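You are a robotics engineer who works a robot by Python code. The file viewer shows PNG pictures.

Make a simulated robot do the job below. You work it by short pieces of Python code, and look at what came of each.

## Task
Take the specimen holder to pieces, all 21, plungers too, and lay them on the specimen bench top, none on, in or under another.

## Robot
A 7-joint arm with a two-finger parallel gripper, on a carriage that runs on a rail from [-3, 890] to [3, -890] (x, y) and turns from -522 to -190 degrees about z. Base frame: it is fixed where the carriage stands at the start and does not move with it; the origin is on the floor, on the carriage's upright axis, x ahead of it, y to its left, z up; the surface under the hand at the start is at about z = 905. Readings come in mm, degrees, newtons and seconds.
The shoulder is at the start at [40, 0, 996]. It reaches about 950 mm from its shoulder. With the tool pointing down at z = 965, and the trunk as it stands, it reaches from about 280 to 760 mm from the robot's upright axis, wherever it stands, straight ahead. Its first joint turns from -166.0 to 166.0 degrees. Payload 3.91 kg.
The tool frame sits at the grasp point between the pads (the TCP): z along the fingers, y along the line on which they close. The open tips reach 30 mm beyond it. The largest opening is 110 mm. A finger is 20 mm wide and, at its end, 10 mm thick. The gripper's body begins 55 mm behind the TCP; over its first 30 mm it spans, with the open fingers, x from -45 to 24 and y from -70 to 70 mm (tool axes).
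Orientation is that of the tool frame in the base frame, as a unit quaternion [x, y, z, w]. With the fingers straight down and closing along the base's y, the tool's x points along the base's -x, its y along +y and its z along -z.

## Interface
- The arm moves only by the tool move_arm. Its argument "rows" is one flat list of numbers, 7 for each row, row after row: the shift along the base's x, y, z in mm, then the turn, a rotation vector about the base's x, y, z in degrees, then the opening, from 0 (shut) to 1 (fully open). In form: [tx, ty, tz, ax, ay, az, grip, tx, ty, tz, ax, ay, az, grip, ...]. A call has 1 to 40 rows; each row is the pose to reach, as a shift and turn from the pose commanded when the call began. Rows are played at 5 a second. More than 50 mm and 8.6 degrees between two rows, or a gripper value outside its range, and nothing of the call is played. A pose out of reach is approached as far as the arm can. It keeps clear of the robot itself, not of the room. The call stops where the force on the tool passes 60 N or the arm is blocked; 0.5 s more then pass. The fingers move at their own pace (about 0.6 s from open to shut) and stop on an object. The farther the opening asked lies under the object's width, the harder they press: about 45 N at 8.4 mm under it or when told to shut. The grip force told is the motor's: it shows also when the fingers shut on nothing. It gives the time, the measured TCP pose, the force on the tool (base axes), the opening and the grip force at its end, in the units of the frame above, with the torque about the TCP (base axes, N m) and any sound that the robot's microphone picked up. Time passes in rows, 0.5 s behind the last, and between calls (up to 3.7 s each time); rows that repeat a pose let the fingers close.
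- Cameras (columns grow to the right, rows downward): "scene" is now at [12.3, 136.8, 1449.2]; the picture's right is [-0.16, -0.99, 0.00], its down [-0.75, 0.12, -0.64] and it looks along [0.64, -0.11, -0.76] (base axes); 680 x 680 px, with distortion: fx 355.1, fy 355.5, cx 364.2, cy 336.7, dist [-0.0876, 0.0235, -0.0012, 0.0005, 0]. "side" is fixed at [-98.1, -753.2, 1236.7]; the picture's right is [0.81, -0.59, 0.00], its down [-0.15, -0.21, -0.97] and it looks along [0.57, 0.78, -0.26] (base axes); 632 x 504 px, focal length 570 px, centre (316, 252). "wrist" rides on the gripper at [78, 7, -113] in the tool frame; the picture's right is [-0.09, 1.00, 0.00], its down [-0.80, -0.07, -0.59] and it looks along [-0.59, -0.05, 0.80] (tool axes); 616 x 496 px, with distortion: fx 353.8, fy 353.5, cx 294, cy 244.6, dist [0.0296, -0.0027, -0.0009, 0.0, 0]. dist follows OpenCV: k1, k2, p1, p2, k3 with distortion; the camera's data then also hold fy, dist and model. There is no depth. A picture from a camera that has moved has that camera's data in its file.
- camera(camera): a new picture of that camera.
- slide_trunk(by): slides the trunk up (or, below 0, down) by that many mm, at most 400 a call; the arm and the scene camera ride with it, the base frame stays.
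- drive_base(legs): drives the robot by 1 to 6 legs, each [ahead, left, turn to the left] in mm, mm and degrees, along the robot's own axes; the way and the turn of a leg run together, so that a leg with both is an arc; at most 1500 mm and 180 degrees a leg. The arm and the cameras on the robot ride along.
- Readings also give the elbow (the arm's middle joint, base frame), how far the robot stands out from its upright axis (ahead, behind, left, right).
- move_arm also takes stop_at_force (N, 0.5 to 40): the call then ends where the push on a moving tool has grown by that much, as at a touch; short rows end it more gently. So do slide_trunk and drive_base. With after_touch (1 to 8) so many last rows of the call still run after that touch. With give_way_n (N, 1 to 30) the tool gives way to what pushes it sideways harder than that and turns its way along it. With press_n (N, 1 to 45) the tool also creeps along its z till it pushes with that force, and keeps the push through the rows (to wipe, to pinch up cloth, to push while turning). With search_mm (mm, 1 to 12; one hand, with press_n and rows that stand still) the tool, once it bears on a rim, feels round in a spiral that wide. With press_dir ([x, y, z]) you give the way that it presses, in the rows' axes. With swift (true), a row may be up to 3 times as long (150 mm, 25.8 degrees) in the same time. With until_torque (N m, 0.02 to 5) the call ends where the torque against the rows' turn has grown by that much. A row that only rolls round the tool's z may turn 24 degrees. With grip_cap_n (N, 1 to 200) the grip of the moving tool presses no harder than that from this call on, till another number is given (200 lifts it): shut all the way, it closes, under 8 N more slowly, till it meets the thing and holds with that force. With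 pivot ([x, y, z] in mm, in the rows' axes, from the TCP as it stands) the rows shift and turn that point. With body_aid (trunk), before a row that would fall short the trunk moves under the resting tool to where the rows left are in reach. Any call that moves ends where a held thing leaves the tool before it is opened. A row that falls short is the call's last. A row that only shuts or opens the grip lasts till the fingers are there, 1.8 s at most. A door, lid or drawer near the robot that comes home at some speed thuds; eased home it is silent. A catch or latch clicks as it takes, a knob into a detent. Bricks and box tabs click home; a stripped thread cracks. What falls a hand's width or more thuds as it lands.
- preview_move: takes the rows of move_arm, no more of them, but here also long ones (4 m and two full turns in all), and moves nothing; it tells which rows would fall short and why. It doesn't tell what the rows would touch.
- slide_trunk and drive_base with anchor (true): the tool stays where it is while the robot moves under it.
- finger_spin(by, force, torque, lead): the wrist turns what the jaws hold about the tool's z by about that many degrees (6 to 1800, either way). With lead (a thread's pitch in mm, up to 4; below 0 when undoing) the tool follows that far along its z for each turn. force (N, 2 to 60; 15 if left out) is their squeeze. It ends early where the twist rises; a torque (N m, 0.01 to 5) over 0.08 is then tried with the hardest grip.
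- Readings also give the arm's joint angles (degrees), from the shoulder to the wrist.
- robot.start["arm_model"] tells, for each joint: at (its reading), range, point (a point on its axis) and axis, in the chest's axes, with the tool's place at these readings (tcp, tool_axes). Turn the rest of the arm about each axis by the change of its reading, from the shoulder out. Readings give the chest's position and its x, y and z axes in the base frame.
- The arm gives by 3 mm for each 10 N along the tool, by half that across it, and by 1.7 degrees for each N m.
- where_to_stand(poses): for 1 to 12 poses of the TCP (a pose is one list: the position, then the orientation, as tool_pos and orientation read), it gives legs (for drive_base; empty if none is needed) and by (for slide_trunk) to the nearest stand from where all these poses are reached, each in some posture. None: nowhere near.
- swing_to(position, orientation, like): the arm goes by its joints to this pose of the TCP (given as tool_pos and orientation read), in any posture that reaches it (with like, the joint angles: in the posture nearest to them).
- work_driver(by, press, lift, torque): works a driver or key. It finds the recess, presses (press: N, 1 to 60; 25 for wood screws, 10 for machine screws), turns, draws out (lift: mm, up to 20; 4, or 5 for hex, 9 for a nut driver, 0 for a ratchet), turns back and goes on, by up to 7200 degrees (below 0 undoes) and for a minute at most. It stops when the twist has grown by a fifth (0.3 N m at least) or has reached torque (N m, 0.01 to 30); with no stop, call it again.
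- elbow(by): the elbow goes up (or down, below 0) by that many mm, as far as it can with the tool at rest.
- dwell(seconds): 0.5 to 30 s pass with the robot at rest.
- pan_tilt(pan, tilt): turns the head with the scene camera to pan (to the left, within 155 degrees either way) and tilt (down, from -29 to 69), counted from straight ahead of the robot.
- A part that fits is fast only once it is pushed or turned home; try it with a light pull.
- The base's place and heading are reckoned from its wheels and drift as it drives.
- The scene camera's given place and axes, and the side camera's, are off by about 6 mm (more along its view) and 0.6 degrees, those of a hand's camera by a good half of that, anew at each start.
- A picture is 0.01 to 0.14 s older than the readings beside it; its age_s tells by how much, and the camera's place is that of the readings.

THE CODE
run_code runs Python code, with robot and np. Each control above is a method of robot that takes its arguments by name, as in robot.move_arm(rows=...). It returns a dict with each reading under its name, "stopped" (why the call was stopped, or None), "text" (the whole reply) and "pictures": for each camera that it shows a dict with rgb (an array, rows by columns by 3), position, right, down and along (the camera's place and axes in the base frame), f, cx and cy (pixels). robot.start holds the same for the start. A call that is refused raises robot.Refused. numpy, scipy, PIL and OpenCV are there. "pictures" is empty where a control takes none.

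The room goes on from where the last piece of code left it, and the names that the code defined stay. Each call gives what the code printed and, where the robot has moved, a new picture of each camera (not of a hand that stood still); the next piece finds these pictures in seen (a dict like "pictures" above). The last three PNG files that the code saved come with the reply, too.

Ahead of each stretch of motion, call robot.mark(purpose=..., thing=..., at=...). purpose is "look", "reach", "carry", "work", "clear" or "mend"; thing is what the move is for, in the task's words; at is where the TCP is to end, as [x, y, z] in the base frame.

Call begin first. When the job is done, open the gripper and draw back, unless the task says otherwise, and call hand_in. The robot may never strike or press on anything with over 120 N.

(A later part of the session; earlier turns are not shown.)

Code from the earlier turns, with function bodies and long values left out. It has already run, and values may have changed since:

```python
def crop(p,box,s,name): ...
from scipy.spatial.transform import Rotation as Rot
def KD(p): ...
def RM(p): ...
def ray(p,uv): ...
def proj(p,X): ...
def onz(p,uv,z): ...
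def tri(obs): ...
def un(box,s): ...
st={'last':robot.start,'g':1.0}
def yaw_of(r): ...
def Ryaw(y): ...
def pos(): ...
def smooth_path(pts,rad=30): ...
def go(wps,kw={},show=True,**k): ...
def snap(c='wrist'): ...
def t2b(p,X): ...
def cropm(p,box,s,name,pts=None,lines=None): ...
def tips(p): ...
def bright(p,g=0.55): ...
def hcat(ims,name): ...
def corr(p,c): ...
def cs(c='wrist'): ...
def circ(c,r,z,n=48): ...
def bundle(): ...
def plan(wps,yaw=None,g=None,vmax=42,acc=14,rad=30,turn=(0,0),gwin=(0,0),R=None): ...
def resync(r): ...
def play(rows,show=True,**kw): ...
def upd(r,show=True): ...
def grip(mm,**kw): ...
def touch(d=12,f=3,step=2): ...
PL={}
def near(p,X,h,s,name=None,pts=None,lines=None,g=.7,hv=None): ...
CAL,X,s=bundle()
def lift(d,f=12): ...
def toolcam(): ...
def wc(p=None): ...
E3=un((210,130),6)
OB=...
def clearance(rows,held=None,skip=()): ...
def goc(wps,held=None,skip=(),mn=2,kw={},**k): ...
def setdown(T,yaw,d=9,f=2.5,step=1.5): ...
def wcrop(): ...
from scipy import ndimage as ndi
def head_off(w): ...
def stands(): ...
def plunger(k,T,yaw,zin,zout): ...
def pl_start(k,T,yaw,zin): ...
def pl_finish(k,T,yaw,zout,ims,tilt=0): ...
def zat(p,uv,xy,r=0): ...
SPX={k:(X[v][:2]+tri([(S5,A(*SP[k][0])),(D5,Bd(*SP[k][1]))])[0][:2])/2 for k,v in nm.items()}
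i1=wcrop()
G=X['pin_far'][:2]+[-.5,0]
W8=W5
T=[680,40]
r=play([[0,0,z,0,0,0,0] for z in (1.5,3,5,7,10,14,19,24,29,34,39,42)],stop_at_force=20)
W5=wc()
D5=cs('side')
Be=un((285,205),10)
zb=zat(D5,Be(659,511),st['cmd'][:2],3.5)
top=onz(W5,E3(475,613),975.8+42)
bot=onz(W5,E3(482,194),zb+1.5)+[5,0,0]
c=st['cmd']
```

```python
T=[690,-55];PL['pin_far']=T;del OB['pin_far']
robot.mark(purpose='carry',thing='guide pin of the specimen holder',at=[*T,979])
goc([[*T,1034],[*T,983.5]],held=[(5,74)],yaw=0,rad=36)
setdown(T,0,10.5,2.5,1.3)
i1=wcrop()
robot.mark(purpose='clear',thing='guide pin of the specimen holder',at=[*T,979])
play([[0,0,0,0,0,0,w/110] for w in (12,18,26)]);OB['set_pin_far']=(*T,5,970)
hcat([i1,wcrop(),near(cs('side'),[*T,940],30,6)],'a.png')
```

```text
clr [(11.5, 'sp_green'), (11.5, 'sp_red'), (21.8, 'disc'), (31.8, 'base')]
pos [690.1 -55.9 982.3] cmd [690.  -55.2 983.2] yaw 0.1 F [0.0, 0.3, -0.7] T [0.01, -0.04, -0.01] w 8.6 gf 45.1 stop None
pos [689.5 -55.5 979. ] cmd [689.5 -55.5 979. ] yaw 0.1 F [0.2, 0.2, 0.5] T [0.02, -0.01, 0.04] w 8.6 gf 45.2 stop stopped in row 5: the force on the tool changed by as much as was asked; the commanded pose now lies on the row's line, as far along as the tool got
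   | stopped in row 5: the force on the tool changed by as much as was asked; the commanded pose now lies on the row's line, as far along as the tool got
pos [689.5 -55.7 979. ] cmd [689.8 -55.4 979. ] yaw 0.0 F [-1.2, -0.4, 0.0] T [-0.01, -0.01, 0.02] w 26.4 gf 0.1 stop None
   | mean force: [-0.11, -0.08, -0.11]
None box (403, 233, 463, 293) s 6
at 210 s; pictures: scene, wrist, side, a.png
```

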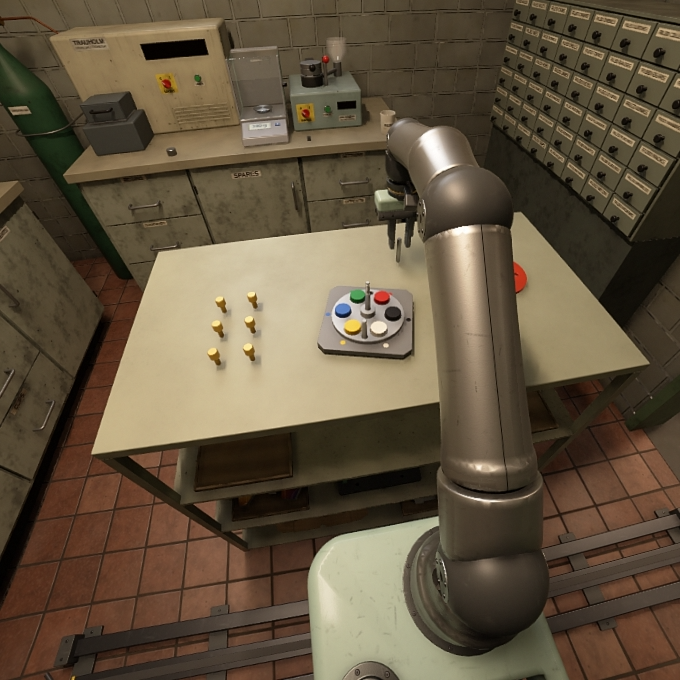

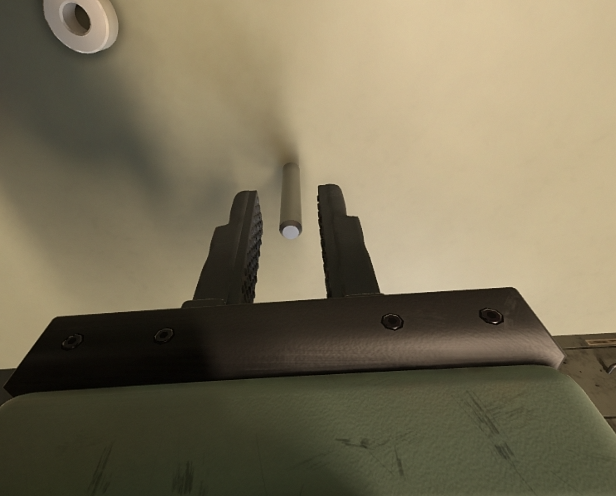

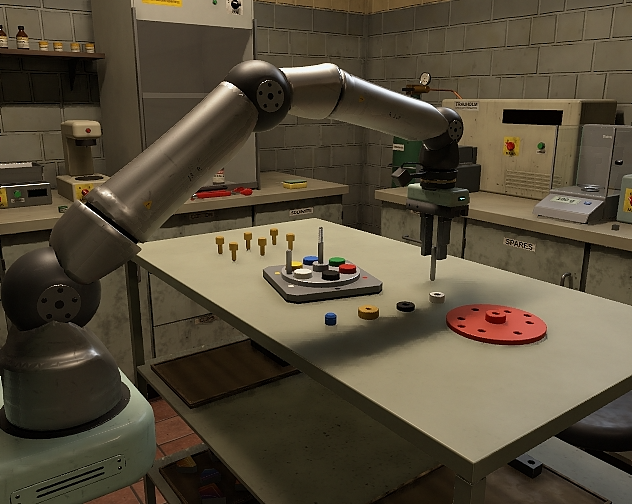

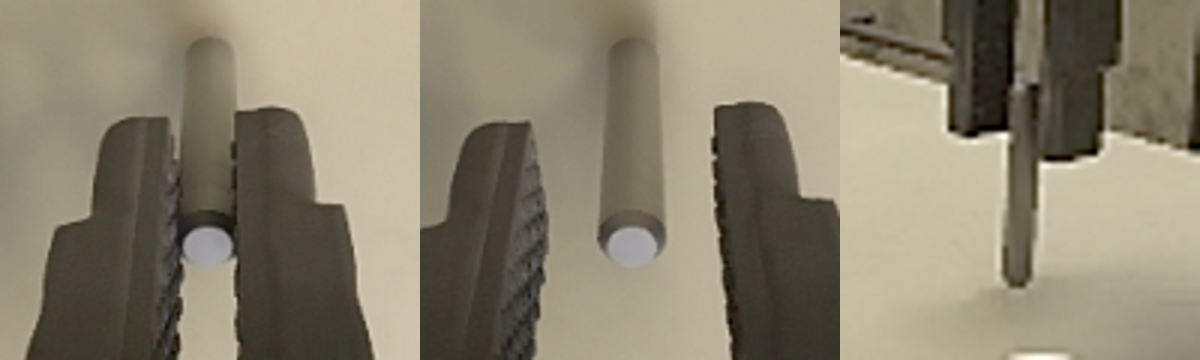

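```python
G=X['pin_near'][:2];c=st['cmd'].copy()
robot.mark(purpose='reach',thing='guide pin of the specimen holder',at=[*G,986])
goc([[c[0],c[1],1062],[*G,1062],[*G,986]],yaw=0,rad=[52,38])
W8=wc()
cropm(bright(W8,.7),(210,130,370,290),6,'b.png',t2b(W8,[[0,0,10.3]]),[circ(G,4,975.6),circ(G,5,932)])
```

```text
clr [(7.5, 'pin_near'), (7.6, 'set_pin_far'), (13.7, 'sp_white'), (13.7, 'sp_yellow')]
pos [447.8  67.4 988.3] cmd [447.6  68.  986.6] yaw 0.0 F [0.6, 0.3, -0.2] T [0.02, 0.02, 0.0] w 26.4 gf 0.0 stop None
at 213 s; pictures: scene, wrist, side, b.png
```

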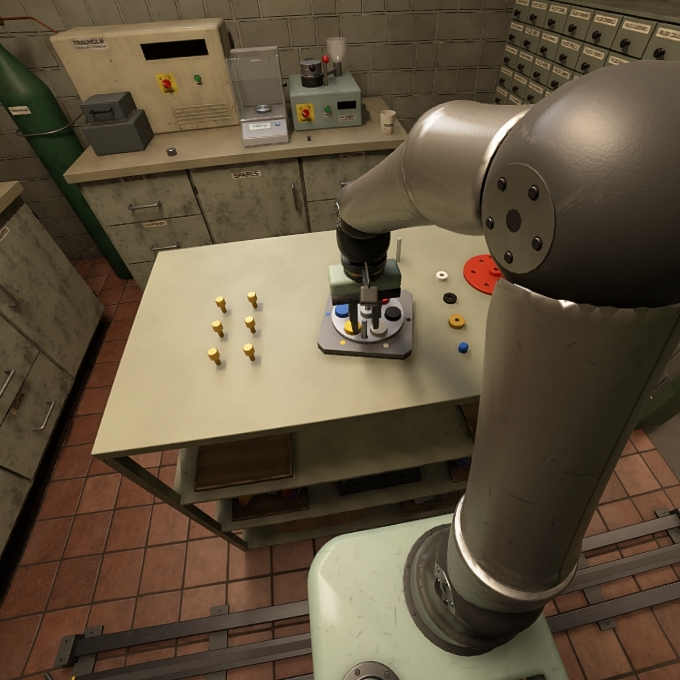

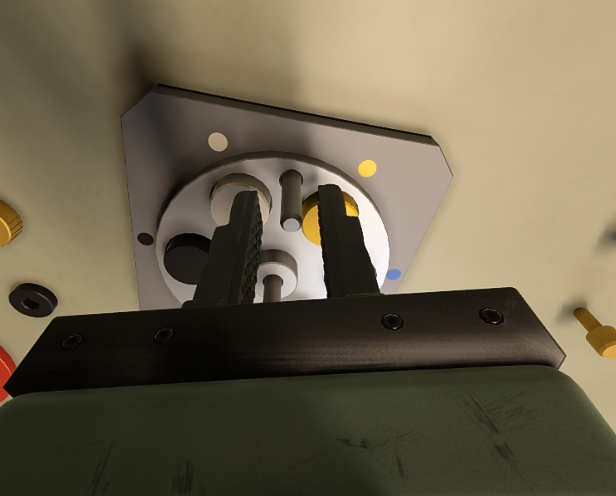

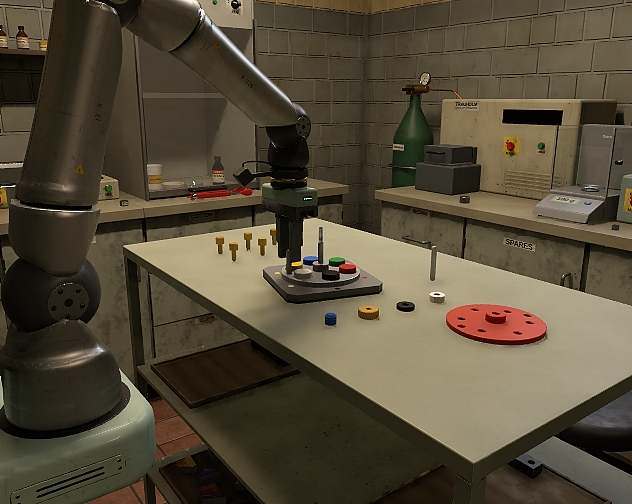

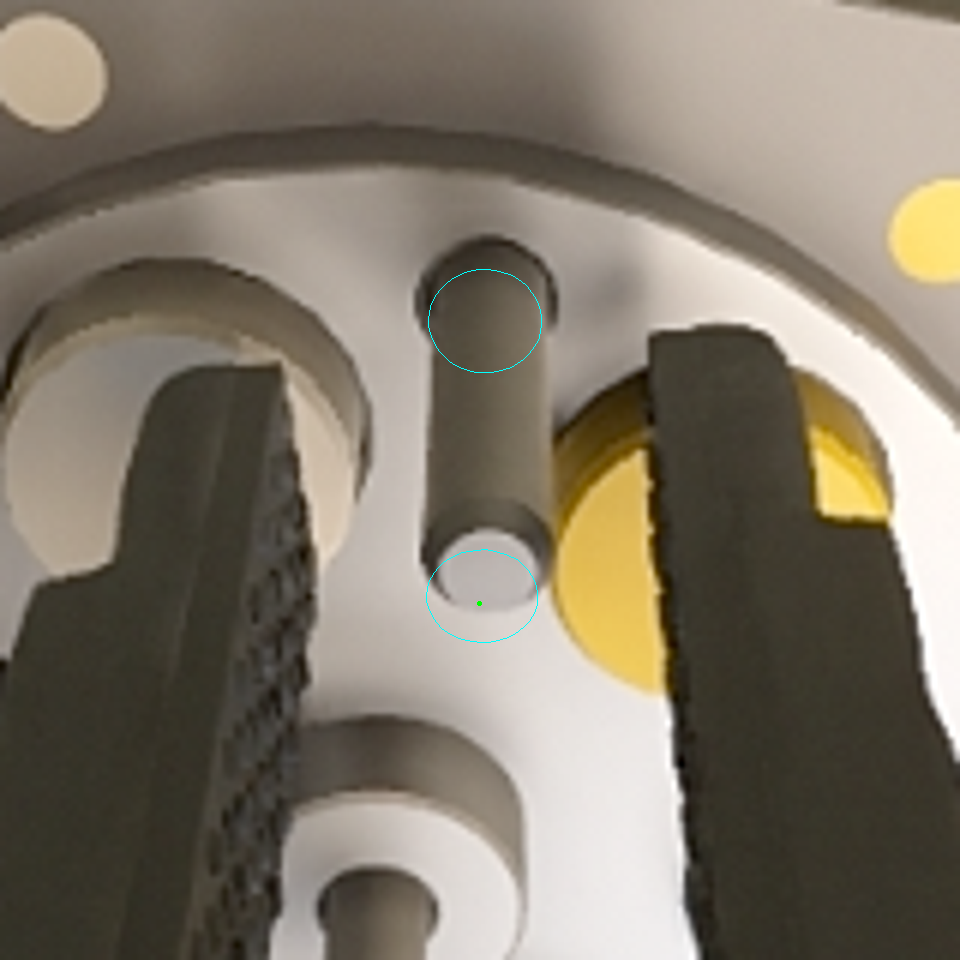

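```python
st['cmd'][2]=987.2
r=play([[-1.3,.7,-1,0,0,0,17/110],[-1.3,.7,-1,0,0,0,0]])
T=[690,30];PL['pin_near']=T;del OB['pin_near']
robot.mark(purpose='carry',thing='guide pin of the specimen holder',at=[*T,979])
r=lift(42,20)
W5=wc();D5=cs('side');c=st['cmd']
cropm(bright(W5,.7),(210,130,370,290),6,'b.png');near(D5,[c[0],c[1],978],20,22,'a.png',lines=[np.array([[c[0]+s*4.2,c[1]-s*2.8,zb],[c[0]+s*4.2,c[1]-s*2.8,1000]]) for s in(-1,1)])
```

```text
pos [446.9  67.4 987.5] cmd [446.4  68.3 986.5] yaw 0.0 F [1.0, -0.2, 1.9] T [-0.04, -0.03, -0.03] w 8.3 gf 44.9 stop None
pos [ 445.6   70.2 1028.2] cmd [ 446.2   68.8 1028.4] yaw 0.0 F [0.2, -0.5, -1.4] T [0.0, 0.02, -0.01] w 8.7 gf 45.7 stop None
a.png box (268, 228, 308, 268) s 22
at 216 s; pictures: scene, wrist, side, b.png, a.png
```

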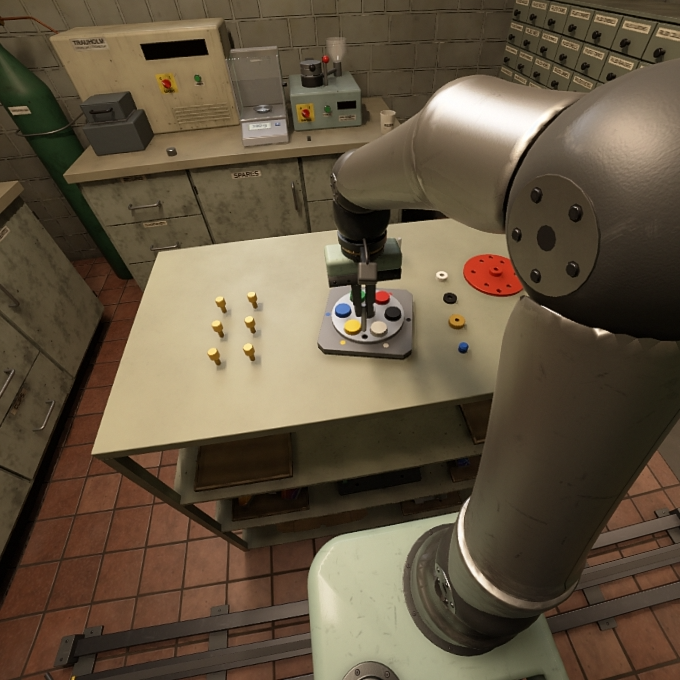

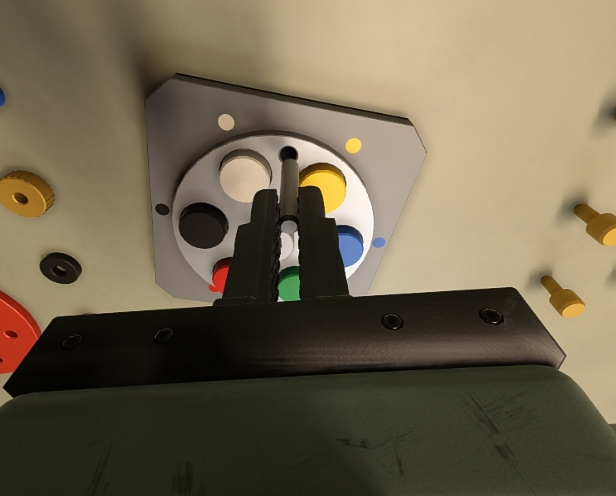

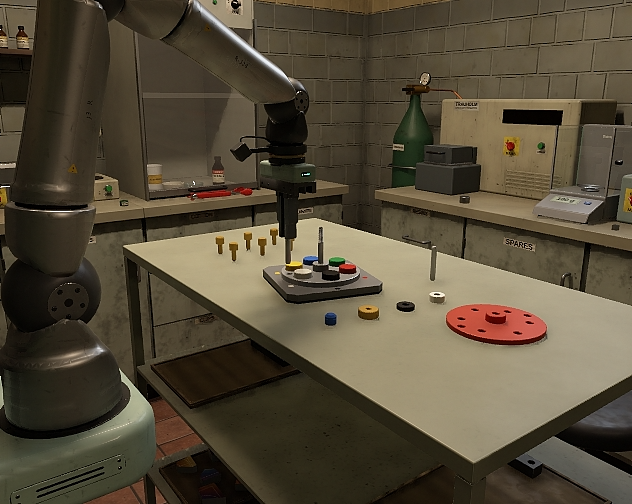

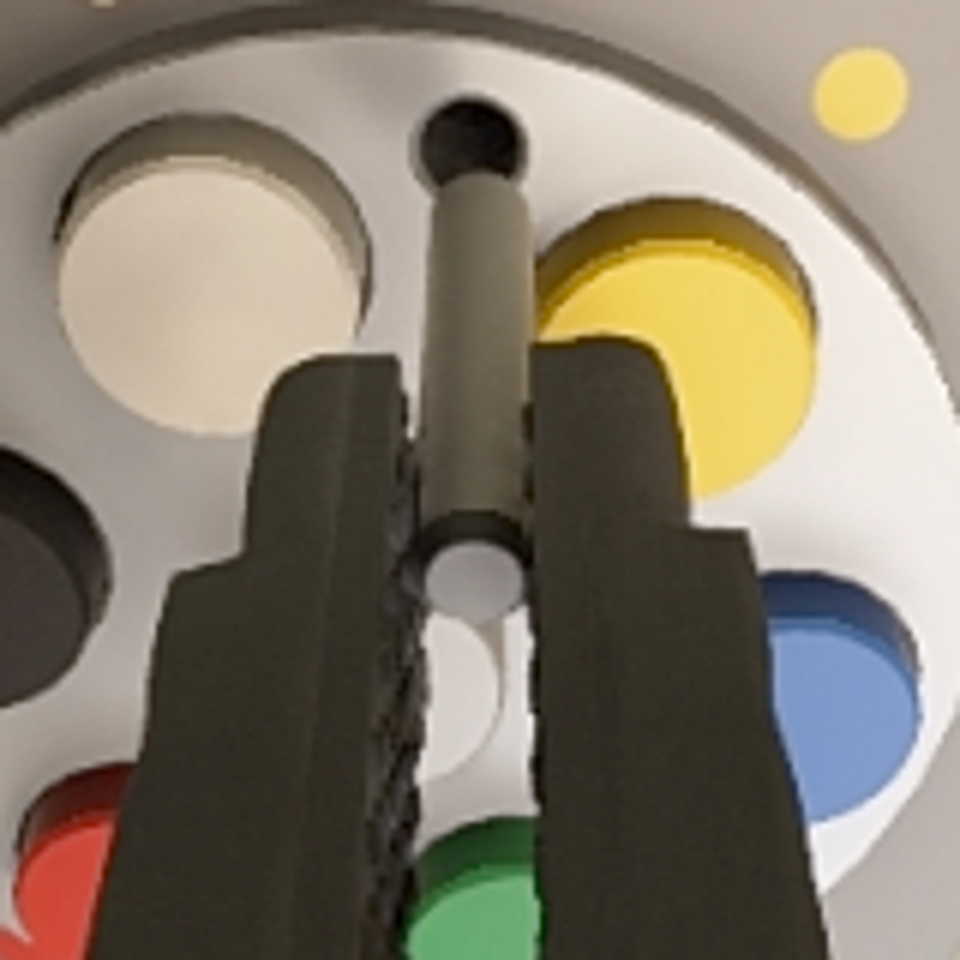

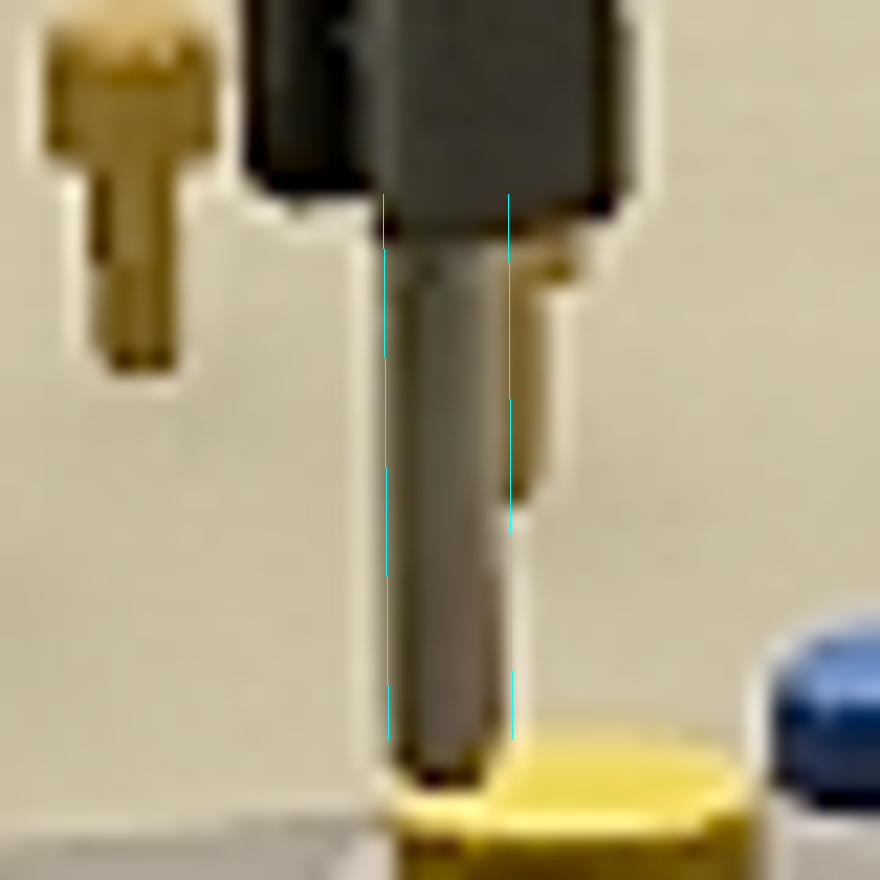

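```python
c=st['cmd'].copy()
goc([[c[0],c[1],1108],[*T,1104],[*T,986]],held=[(5,78)],yaw=0,rad=[55,80])
setdown(T,0,10.5,2.5,1.3)
i1=wcrop()
robot.mark(purpose='clear',thing='guide pin of the specimen holder',at=[*T,981])
play([[0,0,0,0,0,0,w/110] for w in (12,18,26)]);OB['set_pin_near']=(*T,5,970)
hcat([i1,wcrop(),near(cs('side'),[*T,940],30,6)],'a.png')
def room(k,yaw,gone,w=44):
    p=SPX[k];Ri=Ryaw(yaw).inv();m=99
    for n,(x,y,rad,zt) in OB.items():
        if not(n.startswith('sp_') or n in('dhub','stud')) or n[3:] in gone+[k]: continue
        q=Ri.apply([x-p[0],y-p[1],0]);t=20 if n=='stud' else 10
        m=min(m,np.hypot(max(abs(q[0])-10,0),max(w/2-abs(q[1]),0,abs(q[1])-w/2-t))-rad)
    return m
import itertools
ys=np.arange(-60,61,5);cache={}
def rm(k,gone):
    key=(k,frozenset(gone))
    if key not in cache: cache[key]=np.array([room(k,y,list(gone)) for y in ys])
    return cache[key]
res=[]
for o in itertools.permutations(SPX):
    cost=np.abs(ys).astype(float);path=[[] for y in ys]
    for i,k in enumerate(o):
        if i:
            M=cost[None,:]+np.abs(ys[:,None]-ys[None,:]);j=M.argmin(1);cost=M.min(1);path=[path[a] for a in j]
        cl=rm(k,o[:i]);cost=cost+30*np.maximum(0,5-cl)**1.5;path=[p+[(k,int(y),round(float(c_),1))] for p,y,c_ in zip(path,ys,cl)]
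    j=(cost+np.abs(ys)*.5).argmin();res.append((round(float(cost[j])),path[j]))
res.sort(key=lambda a:a[0])
for a in res[:8]: print(a)
```

```text
clr [(9.4, 'sp_yellow'), (10.5, 'sp_white'), (15.0, 'stud'), (18.4, 'disc')]
pos [691.5  30.6 985.4] cmd [690.4  30.1 985.9] yaw 0.0 F [0.2, 0.0, -0.7] T [-0.02, -0.03, -0.01] w 8.7 gf 44.7 stop None
pos [690.7  29.8 984.9] cmd [690.7  29.8 984.9] yaw 0.0 F [0.2, 0.7, 0.7] T [0.01, -0.05, -0.03] w 8.7 gf 44.9 stop stopped in row 4: the force on the tool changed by as much as was asked; the commanded pose now lies on the row's line, as far along as the tool got
   | stopped in row 4: the force on the tool changed by as much as was asked; the commanded pose now lies on the row's line, as far along as the tool got
pos [690.7  29.8 984.8] cmd [690.5  30.  984.9] yaw 0.0 F [0.5, -0.1, -0.5] T [-0.01, 0.02, 0.01] w 25.8 gf 0.1 stop None
   | mean force: [-0.13, 0.2, 0.23]
None box (371, 223, 431, 283) s 6
(216, [('red', 15, 3.0), ('green', 10, 4.5), ('blue', 20, 5.0), ('yellow', -55, 6.6), ('black', -55, 7.5), ('white', -40, 6.0)])
(216, [('red', 15, 3.0), ('green', 10, 4.5), ('blue', 20, 5.0), ('black', -55, 7.5), ('yellow', -55, 6.6), ('white', -40, 6.0)])
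(219, [('yellow', 15, 2.9), ('red', 15, 3.0), ('white', 5, 6.7), ('green', 5, 6.8), ('black', 20, 5.8), ('blue', 20, 5.0)])
(219, [('yellow', 15, 2.9), ('red', 15, 3.0), ('white', 5, 6.7), ('green', 5, 6.8), ('blue', 20, 5.0), ('black', 20, 5.8)])
(219, [('yellow', 15, 2.9), ('red', 15, 3.0), ('green', 5, 6.8), ('white', 5, 6.7), ('black', 20, 5.8), ('blue', 20, 5.0)])
(219, [('yellow', 15, 2.9), ('red', 15, 3.0), ('green', 5, 6.8), ('white', 5, 6.7), ('blue', 20, 5.0), ('black', 20, 5.8)])
(219, [('red', 15, 3.0), ('yellow', 15, 2.9), ('white', 5, 6.7), ('green', 5, 6.8), ('black', 20, 5.8), ('blue', 20, 5.0)])
(219, [('red', 15, 3.0), ('yellow', 15, 2.9), ('white', 5, 6.7), ('green', 5, 6.8), ('blue', 20, 5.0), ('black', 20, 5.8)])
at 221 s; pictures: scene, wrist, side, a.png
```

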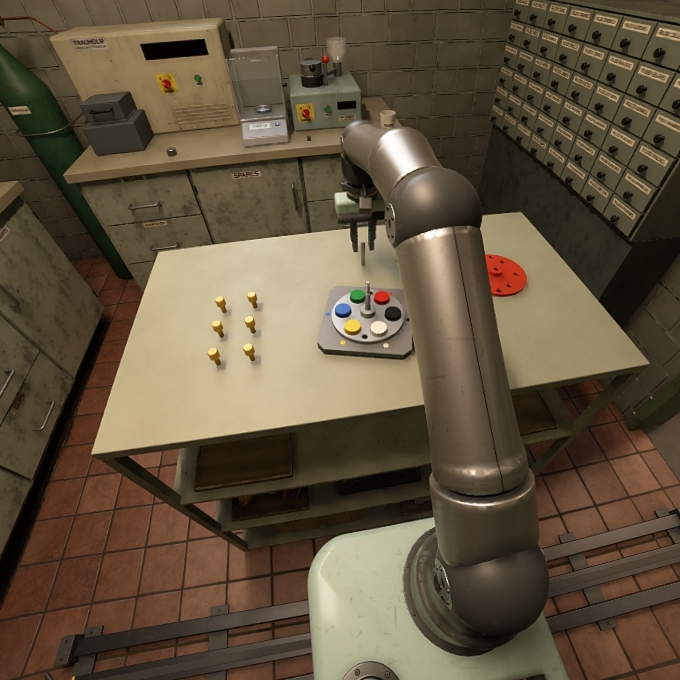

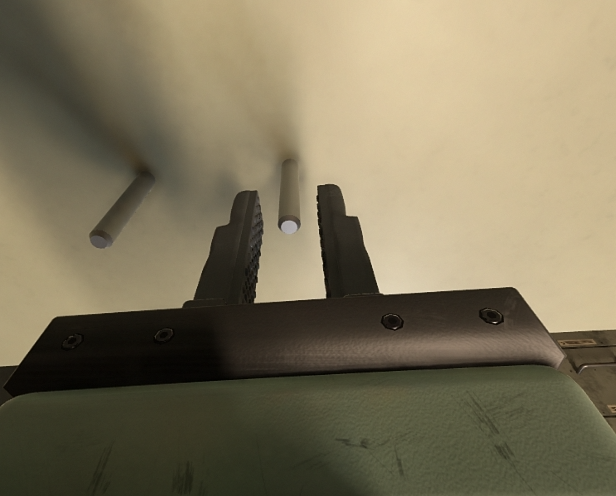

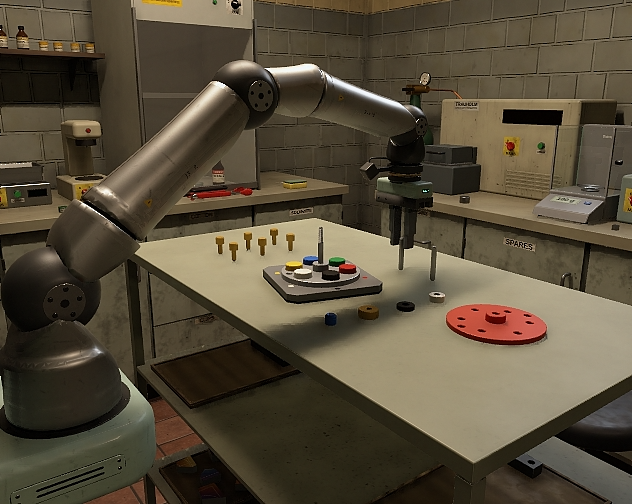

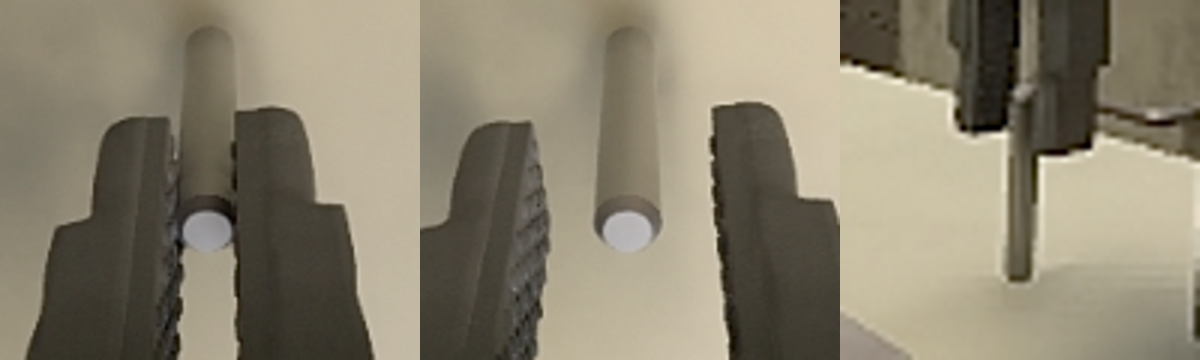

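```python
st['cmd'][2]=983.8
def sp_reach(k,yaw,zin,w=41,up=24):
    G=SPX[k];c=st['cmd'].copy()
    robot.mark(purpose='reach',thing=k+' specimen',at=[*G,965])
    goc([[c[0],c[1],zin],[*G,zin],[*G,965]],yaw=yaw,g=w/110,rad=[zin-c[2]-up,min(zin-988,30)],turn=(25,min(zin-965,60)),gwin=(25,60))
    w=wc();return cropm(bright(w,.7),(190,130,390,280),3,None,t2b(w,[[0,0,22.7]]),[circ(st['cmd'],15,942.3)])
sp_reach('red',15,1040,up=28).save('a.png')
near(cs('side'),[*SPX['red'],975],50,8,'b.png')
```

```text
clr [(3.0, 'disc'), (3.9, 'sp_green'), (4.1, 'dhub'), (4.5, 'sp_red')]
pos [539.9  16.1 965.2] cmd [539.9  16.  965. ] yaw 14.9 F [-0.5, -0.2, 0.4] T [-0.01, 0.0, 0.01] w 40.9 gf 0.1 stop None
b.png box (297, 198, 397, 298) s 8
at 224 s; pictures: scene, wrist, side, a.png, b.png
```

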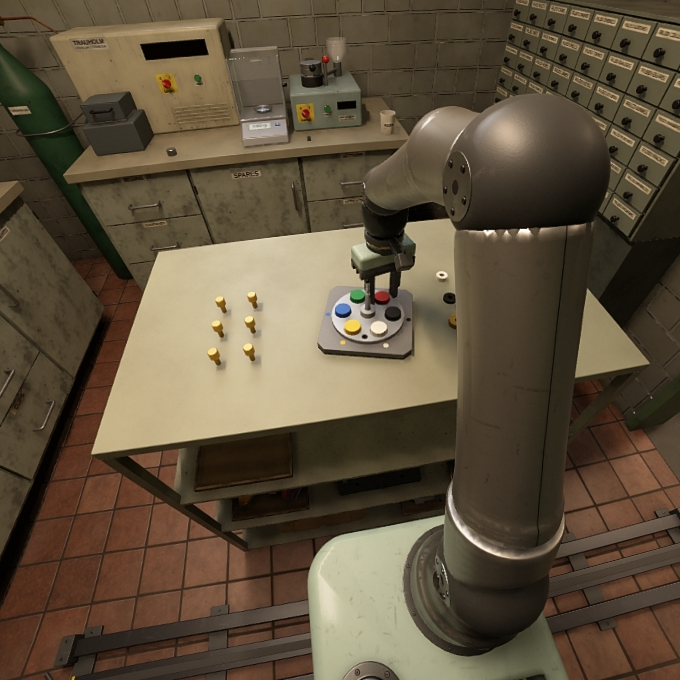

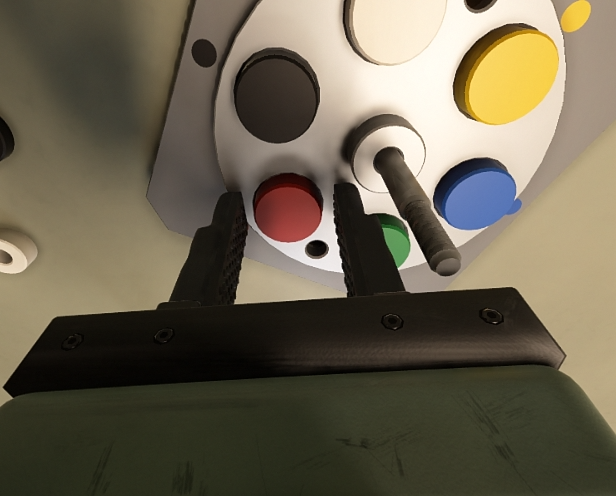

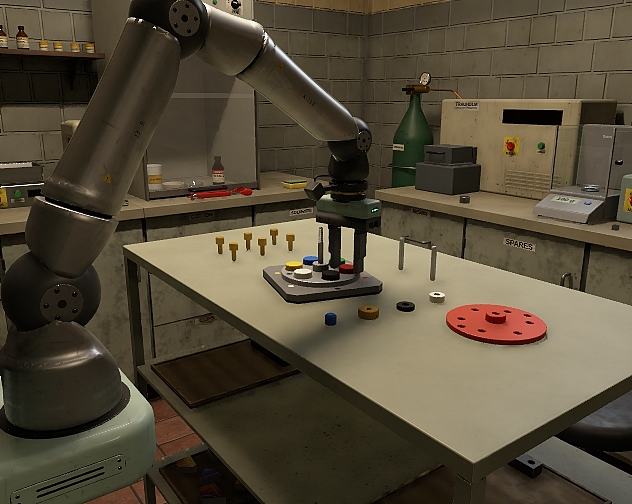

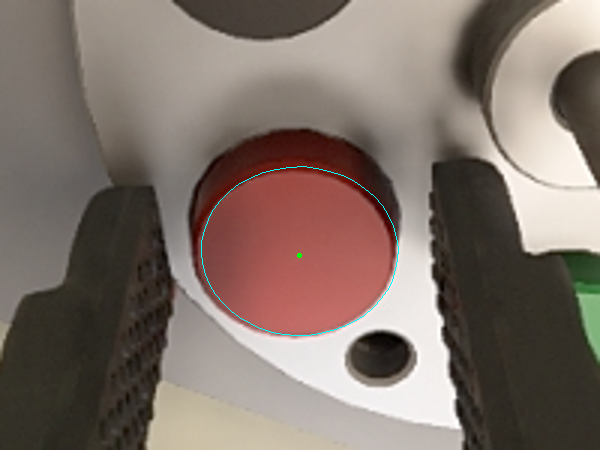

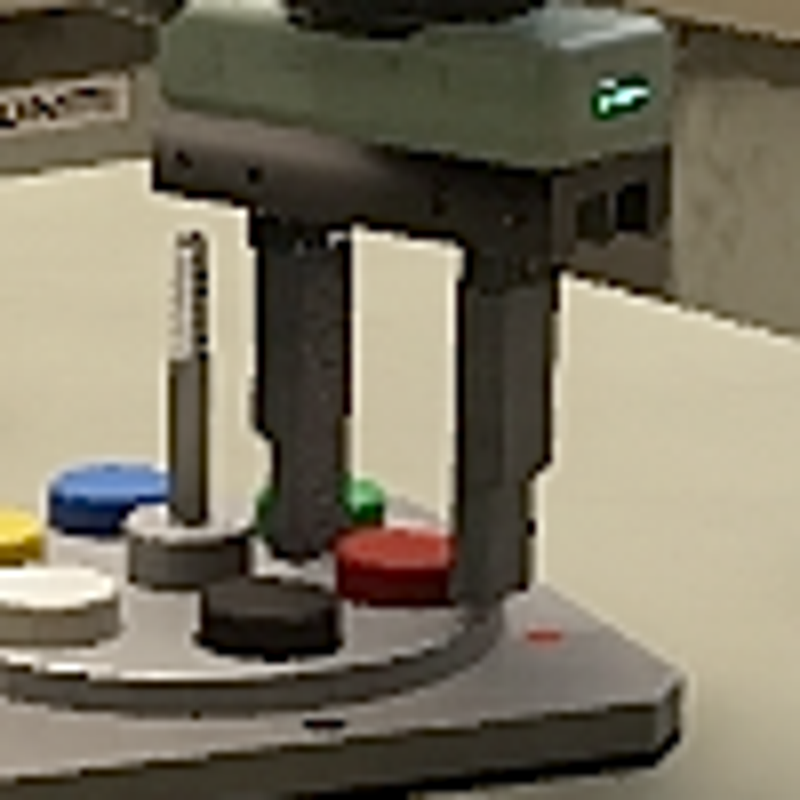

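```python
d=st['R'].apply([0,-.7,0])
r=play([[*d,0,0,0,35/110],[*d,0,0,0,25/110]]);del OB['sp_red']
T=[675,215]
robot.mark(purpose='carry',thing='red specimen',at=[*T,946])
r=lift(28,20)
wcrop().save('a.png');D5=cs('side')
near(D5,[*SPX['red'],960],40,12,'b.png',lines=[circ(st['cmd'],16,st['cmd'][2]-z) for z in (23,41)])
```

```text
pos [540.3  15.7 963. ] cmd [540.2  15.4 964.5] yaw 14.9 F [0.0, -0.1, -0.3] T [0.03, 0.02, 0.04] w 30.6 gf 24.4 stop None
pos [540.4  15.1 994.4] cmd [540.2  15.3 993. ] yaw 14.9 F [0.5, -0.5, -0.5] T [0.01, 0.02, -0.01] w 30.6 gf 26.9 stop None
b.png box (307, 216, 387, 296) s 12
at 226 s; pictures: scene, wrist, side, a.png, b.png
```

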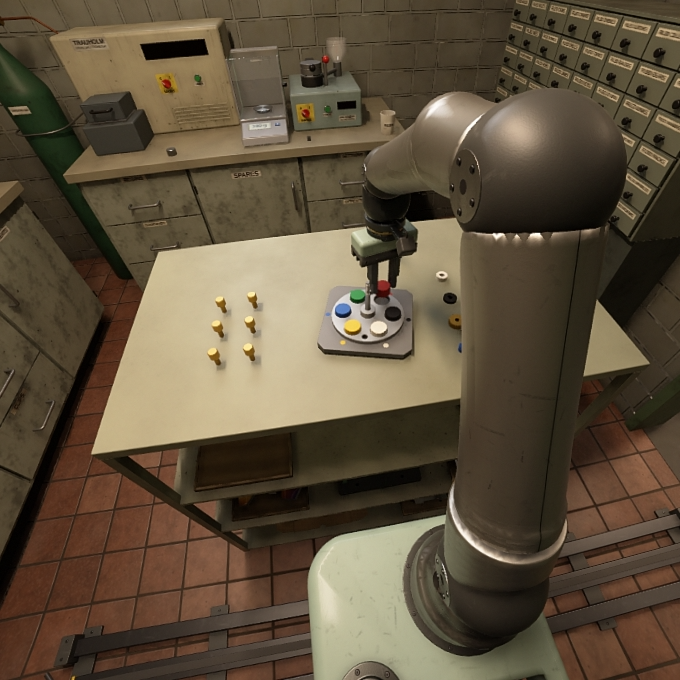

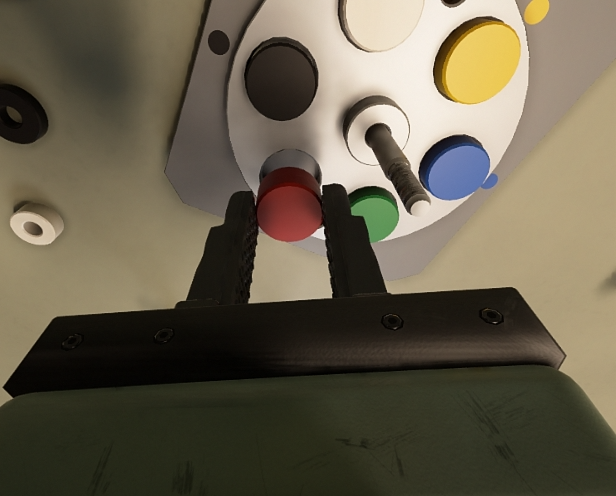

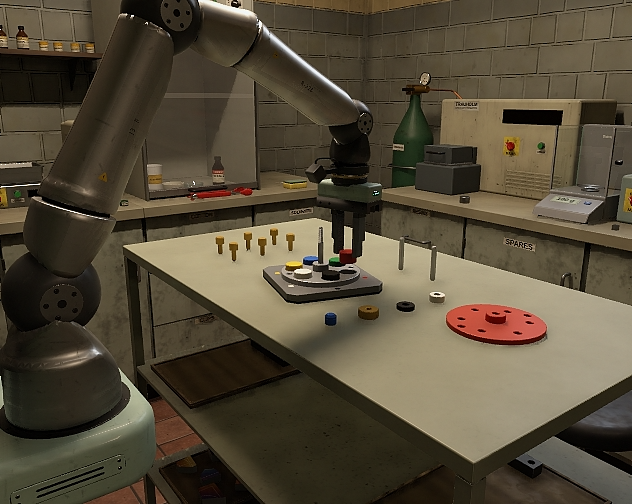

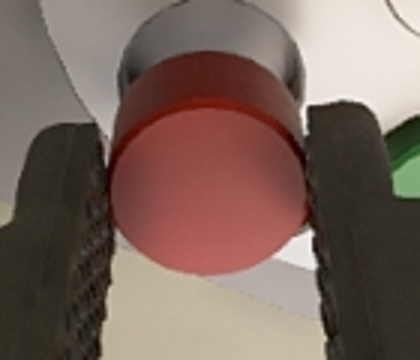

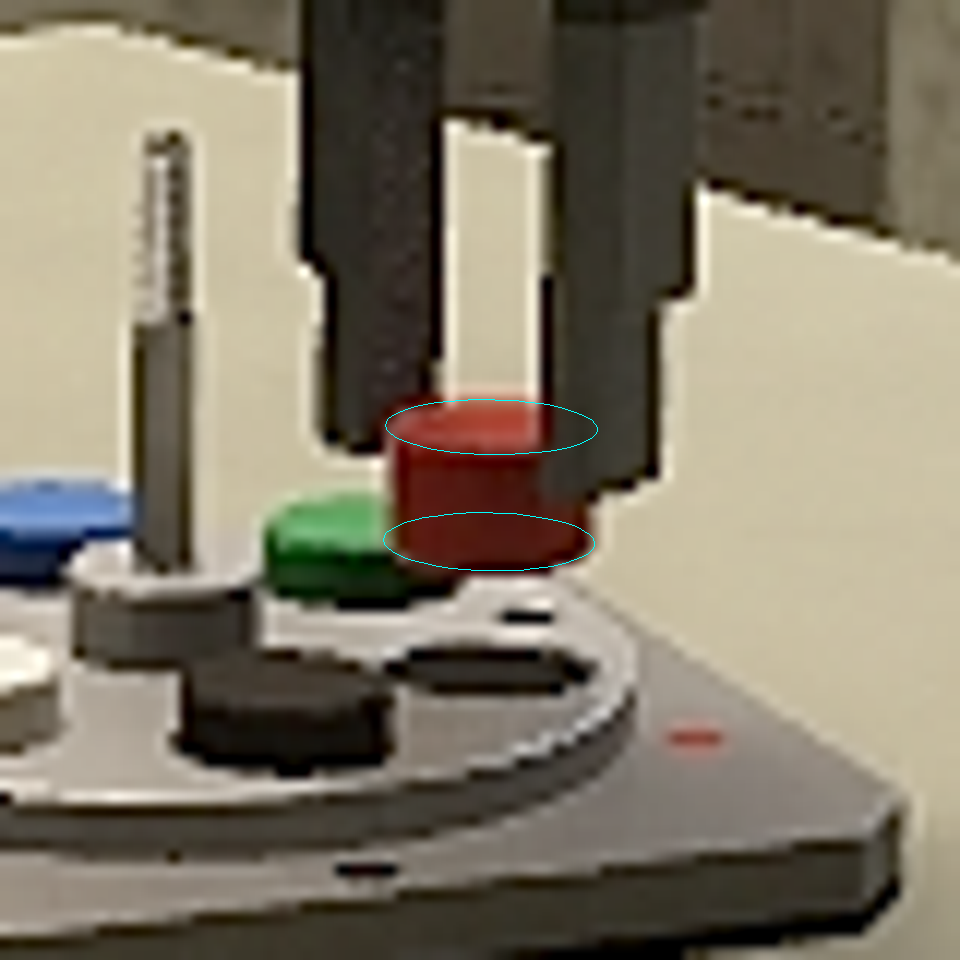

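```python
def sp_place(k,T,yaw,zout,r0=None):
    c=st['cmd'].copy()
    goc([[c[0],c[1],zout],[*T,zout],[*T,952]],held=[(16,43)],yaw=yaw,rad=[r0 or zout-c[2],min(zout-962,70)],turn=(10,10),mn=4)
    setdown(T,yaw,12)
    robot.mark(purpose='clear',thing=k+' specimen',at=[*T,947])
    grip(42);OB['set_'+k]=(*T,16,926);PL[k]=T
    return wcrop()
def sp_off(w):
    # best circle fit of the specimen's far rim, as an offset along the tool's y
    g=ndi.gaussian_filter(np.asarray(w['rgb']).astype(float),(.7,.7,0));best=(0,0,0);t=np.radians(np.arange(100,261,6))
    for dx in np.arange(-3,3.1,.5):
        for dy in np.arange(-3,3.1,.33):
            v=[]
            for rad in (14.6,16.4):
                uv=proj(w,t2b(w,np.c_[dx+rad*np.cos(t),dy+rad*np.sin(t),np.full(len(t),23)]))
                v.append(np.array([ndi.map_coordinates(g[...,j],uv[:,::-1].T,order=1) for j in range(3)]))
            s=np.sqrt(np.linalg.norm(v[0]-v[1],axis=0)).mean()
            if s>best[0]: best=(s,dx,dy)
    print('  off',np.array(best));return float(np.clip(best[2],-2,2))
def sp_take(k,T):
    d=st['R'].apply([0,sp_off(wc()),0])
    r=play([[*d,0,0,0,35/110],[*d,0,0,0,25/110]]);assert 29<r['width']<33;del OB['sp_'+k]
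    robot.mark(purpose='carry',thing=k+' specimen',at=[*T,947])
    r=lift(28,20);assert not r['stopped'] and r['width']>29
i0=sp_place('red',[675,215],10,1005)
i1=sp_reach('green',10,1012,up=16)
sp_take('green',[620,215])
i2=sp_place('green',[620,215],12,1003)
hcat([i0,i1,i2],'a.png')
```

```text
clr [(13.4, 'stud'), (15.1, 'sp_green'), (17.5, 'dhub'), (17.5, 'sp_black')]
pos [674.9 215.7 951.1] cmd [675.  215.2 951.8] yaw 10.1 F [-0.1, -0.7, -0.7] T [-0.02, 0.0, -0.02] w 30.6 gf 26.5 stop None
pos [674.7 216.1 948.1] cmd [674.7 216.1 948.1] yaw 10.1 F [0.2, -0.6, -0.3] T [0.03, 0.0, 0.0] w 30.6 gf 26.7 stop stopped in row 4: the force on the tool changed by as much as was asked; the commanded pose now lies on the row's line, as far along as the tool got
   | stopped in row 4: the force on the tool changed by as much as was asked; the commanded pose now lies on the row's line, as far along as the tool got
pos [674.7 216.1 948.1] cmd [674.9 215.6 948.1] yaw 10.1 F [1.1, 0.0, -0.3] T [0.0, 0.04, 0.04] w 42.3 gf 0.0 stop None
   | mean force: [0.15, 0.15, 0.17]
  clr [(3.0, 'disc'), (4.4, 'set_red'), (4.5, 'sp_green'), (5.2, 'sp_blue')]
pos [554.5  63.8 964.9] cmd [553.8  63.9 965. ] yaw 10.1 F [-0.5, -0.9, 0.3] T [0.01, -0.02, 0.0] w 42.3 gf 0.0 stop None
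  off [12.9  2.5  0.6]
pos [553.1  64.9 965.4] cmd [553.5  64.6 965.1] yaw 10.1 F [-0.1, 0.2, -0.7] T [0.0, 0.01, -0.01] w 30.4 gf 27.1 stop None
pos [553.5  64.3 994.7] cmd [553.5  64.6 993.5] yaw 10.1 F [0.5, -0.6, -0.9] T [-0.02, -0.04, 0.02] w 30.4 gf 26.2 stop None
  clr [(15.4, 'sp_blue'), (18.5, 'disc'), (18.7, 'dhub'), (23.0, 'set_red')]
pos [619.6 214.9 951.1] cmd [619.9 215.  951.8] yaw 11.7 F [-0.2, -0.2, -0.1] T [-0.01, 0.02, -0.05] w 30.4 gf 26.3 stop None
pos [620.3 215.4 950.6] cmd [620.3 215.4 950.6] yaw 11.7 F [0.0, 0.4, 1.3] T [-0.02, 0.02, 0.0] w 30.4 gf 26.9 stop stopped in row 4: the force on the tool changed by as much as was asked; the commanded pose now lies on the row's line, as far along as the tool got
   | stopped in row 4: the force on the tool changed by as much as was asked; the commanded pose now lies on the row's line, as far along as the tool got
pos [620.3 215.4 950.6] cmd [620.1 215.2 950.6] yaw 12.3 F [-0.2, 0.7, -0.1] T [0.04, 0.0, 0.0] w 42.4 gf 0.0 stop None
   | mean force: [0.09, -0.21, -0.35]
at 240 s; pictures: scene, wrist, side, a.png
```

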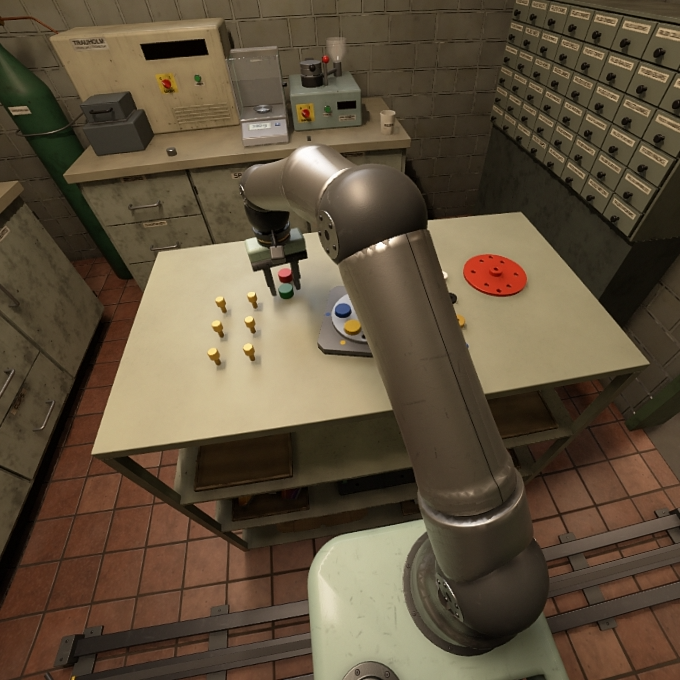

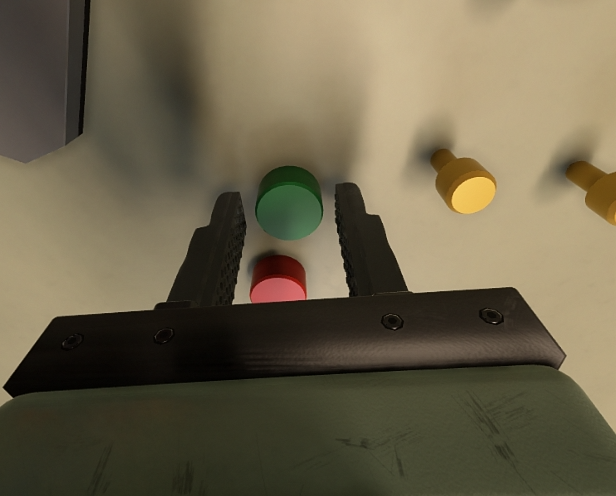

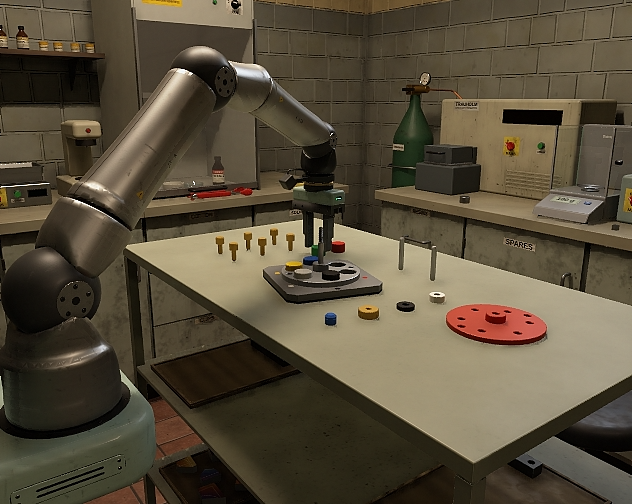

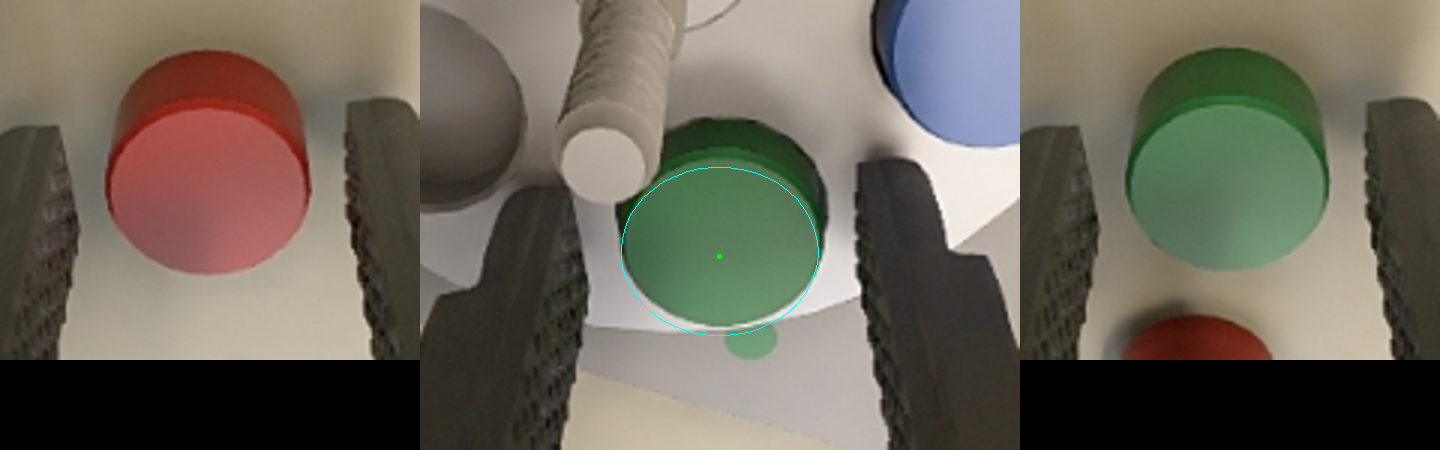

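```python
def blendz(): st['cmd'][2]=0.5*st['cmd'][2]+0.5*948.3
blendz()
i1=sp_reach('blue',25,1012,up=16);sp_take('blue',[565,215]);i2=sp_place('blue',[565,215],20,1003);blendz()
hcat([i1,i2],'a.png')
i1=sp_reach('yellow',15,1012,up=16);sp_take('yellow',[455,215]);i2=sp_place('yellow',[455,215],10,1003);blendz()
hcat([i1,i2],'b.png')
```

```text
clr [(3.0, 'disc'), (4.5, 'sp_blue'), (4.9, 'set_green'), (7.0, 'stud')]
pos [517.   98.6 966.3] cmd [518.   99.1 965.3] yaw 24.6 F [-0.8, 0.4, 0.0] T [0.0, 0.03, -0.04] w 42.4 gf 0.1 stop None
  off [14.   1.5  1. ]
pos [518.2  99.2 967. ] cmd [517.8  99.8 965.7] yaw 24.6 F [0.6, 0.0, -0.6] T [0.02, -0.01, 0.0] w 30.5 gf 22.9 stop None
pos [516.8  99.9 993.4] cmd [517.5  99.8 993.7] yaw 25.0 F [-0.6, 0.6, -0.4] T [0.02, -0.02, -0.03] w 30.4 gf 26.2 stop None
  clr [(16.4, 'stud'), (16.7, 'sp_yellow'), (18.2, 'dhub'), (18.7, 'disc')]
pos [565.4 214.5 950.6] cmd [565.1 214.9 951.6] yaw 20.1 F [-0.3, 0.5, -0.9] T [-0.01, 0.01, -0.03] w 30.4 gf 26.4 stop None
pos [565.9 214.9 950.6] cmd [565.9 214.9 950.6] yaw 20.1 F [0.2, 0.0, 0.6] T [-0.01, 0.02, -0.01] w 30.4 gf 27.2 stop stopped in row 3: the force on the tool changed by as much as was asked; the commanded pose now lies on the row's line, as far along as the tool got
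   | stopped in row 3: the force on the tool changed by as much as was asked; the commanded pose now lies on the row's line, as far along as the tool got
pos [565.9 214.8 950.6] cmd [565.5 214.9 950.6] yaw 20.1 F [-0.5, -0.4, 0.0] T [-0.02, 0.03, 0.0] w 42.4 gf 0.2 stop None
   | mean force: [0.26, 0.06, -0.07]
  clr [(3.0, 'disc'), (3.8, 'sp_white'), (4.5, 'dhub'), (4.5, 'sp_yellow')]
pos [470.6  87.6 964.5] cmd [470.5  87.3 964.9] yaw 14.8 F [-0.4, -1.1, -0.2] T [0.01, 0.0, -0.02] w 42.4 gf 0.0 stop None
  off [12.2  0.   0.3]
pos [470.6  88.  964.5] cmd [470.5  87.7 964.8] yaw 14.8 F [-0.1, 0.3, 0.6] T [0.0, 0.01, 0.03] w 30.3 gf 26.9 stop None
pos [470.4  87.2 995.3] cmd [470.4  87.6 993.4] yaw 14.8 F [0.2, 0.1, -1.1] T [0.01, 0.01, -0.03] w 30.3 gf 26.2 stop None
  clr [(13.5, 'stud'), (17.9, 'dhub'), (18.2, 'sp_white'), (18.4, 'disc')]
pos [454.6 213.3 952.4] cmd [454.9 214.6 952.1] yaw 10.2 F [-0.6, -0.9, -0.6] T [-0.03, 0.01, -0.01] w 30.3 gf 26.8 stop None
pos [456.3 214.5 947.9] cmd [456.3 214.5 947.9] yaw 10.3 F [-0.2, 0.4, 0.5] T [-0.02, -0.01, 0.0] w 30.3 gf 26.3 stop stopped in row 4: the force on the tool changed by as much as was asked; the commanded pose now lies on the row's line, as far along as the tool got
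   | stopped in row 4: the force on the tool changed by as much as was asked; the commanded pose now lies on the row's line, as far along as the tool got
pos [456.4 214.5 947.9] cmd [455.5 214.5 947.9] yaw 10.2 F [0.3, 0.0, 0.5] T [-0.02, -0.04, 0.01] w 42.5 gf 0.2 stop None
   | mean force: [0.24, -0.04, -0.05]
at 257 s; pictures: scene, wrist, side, a.png, b.png
```

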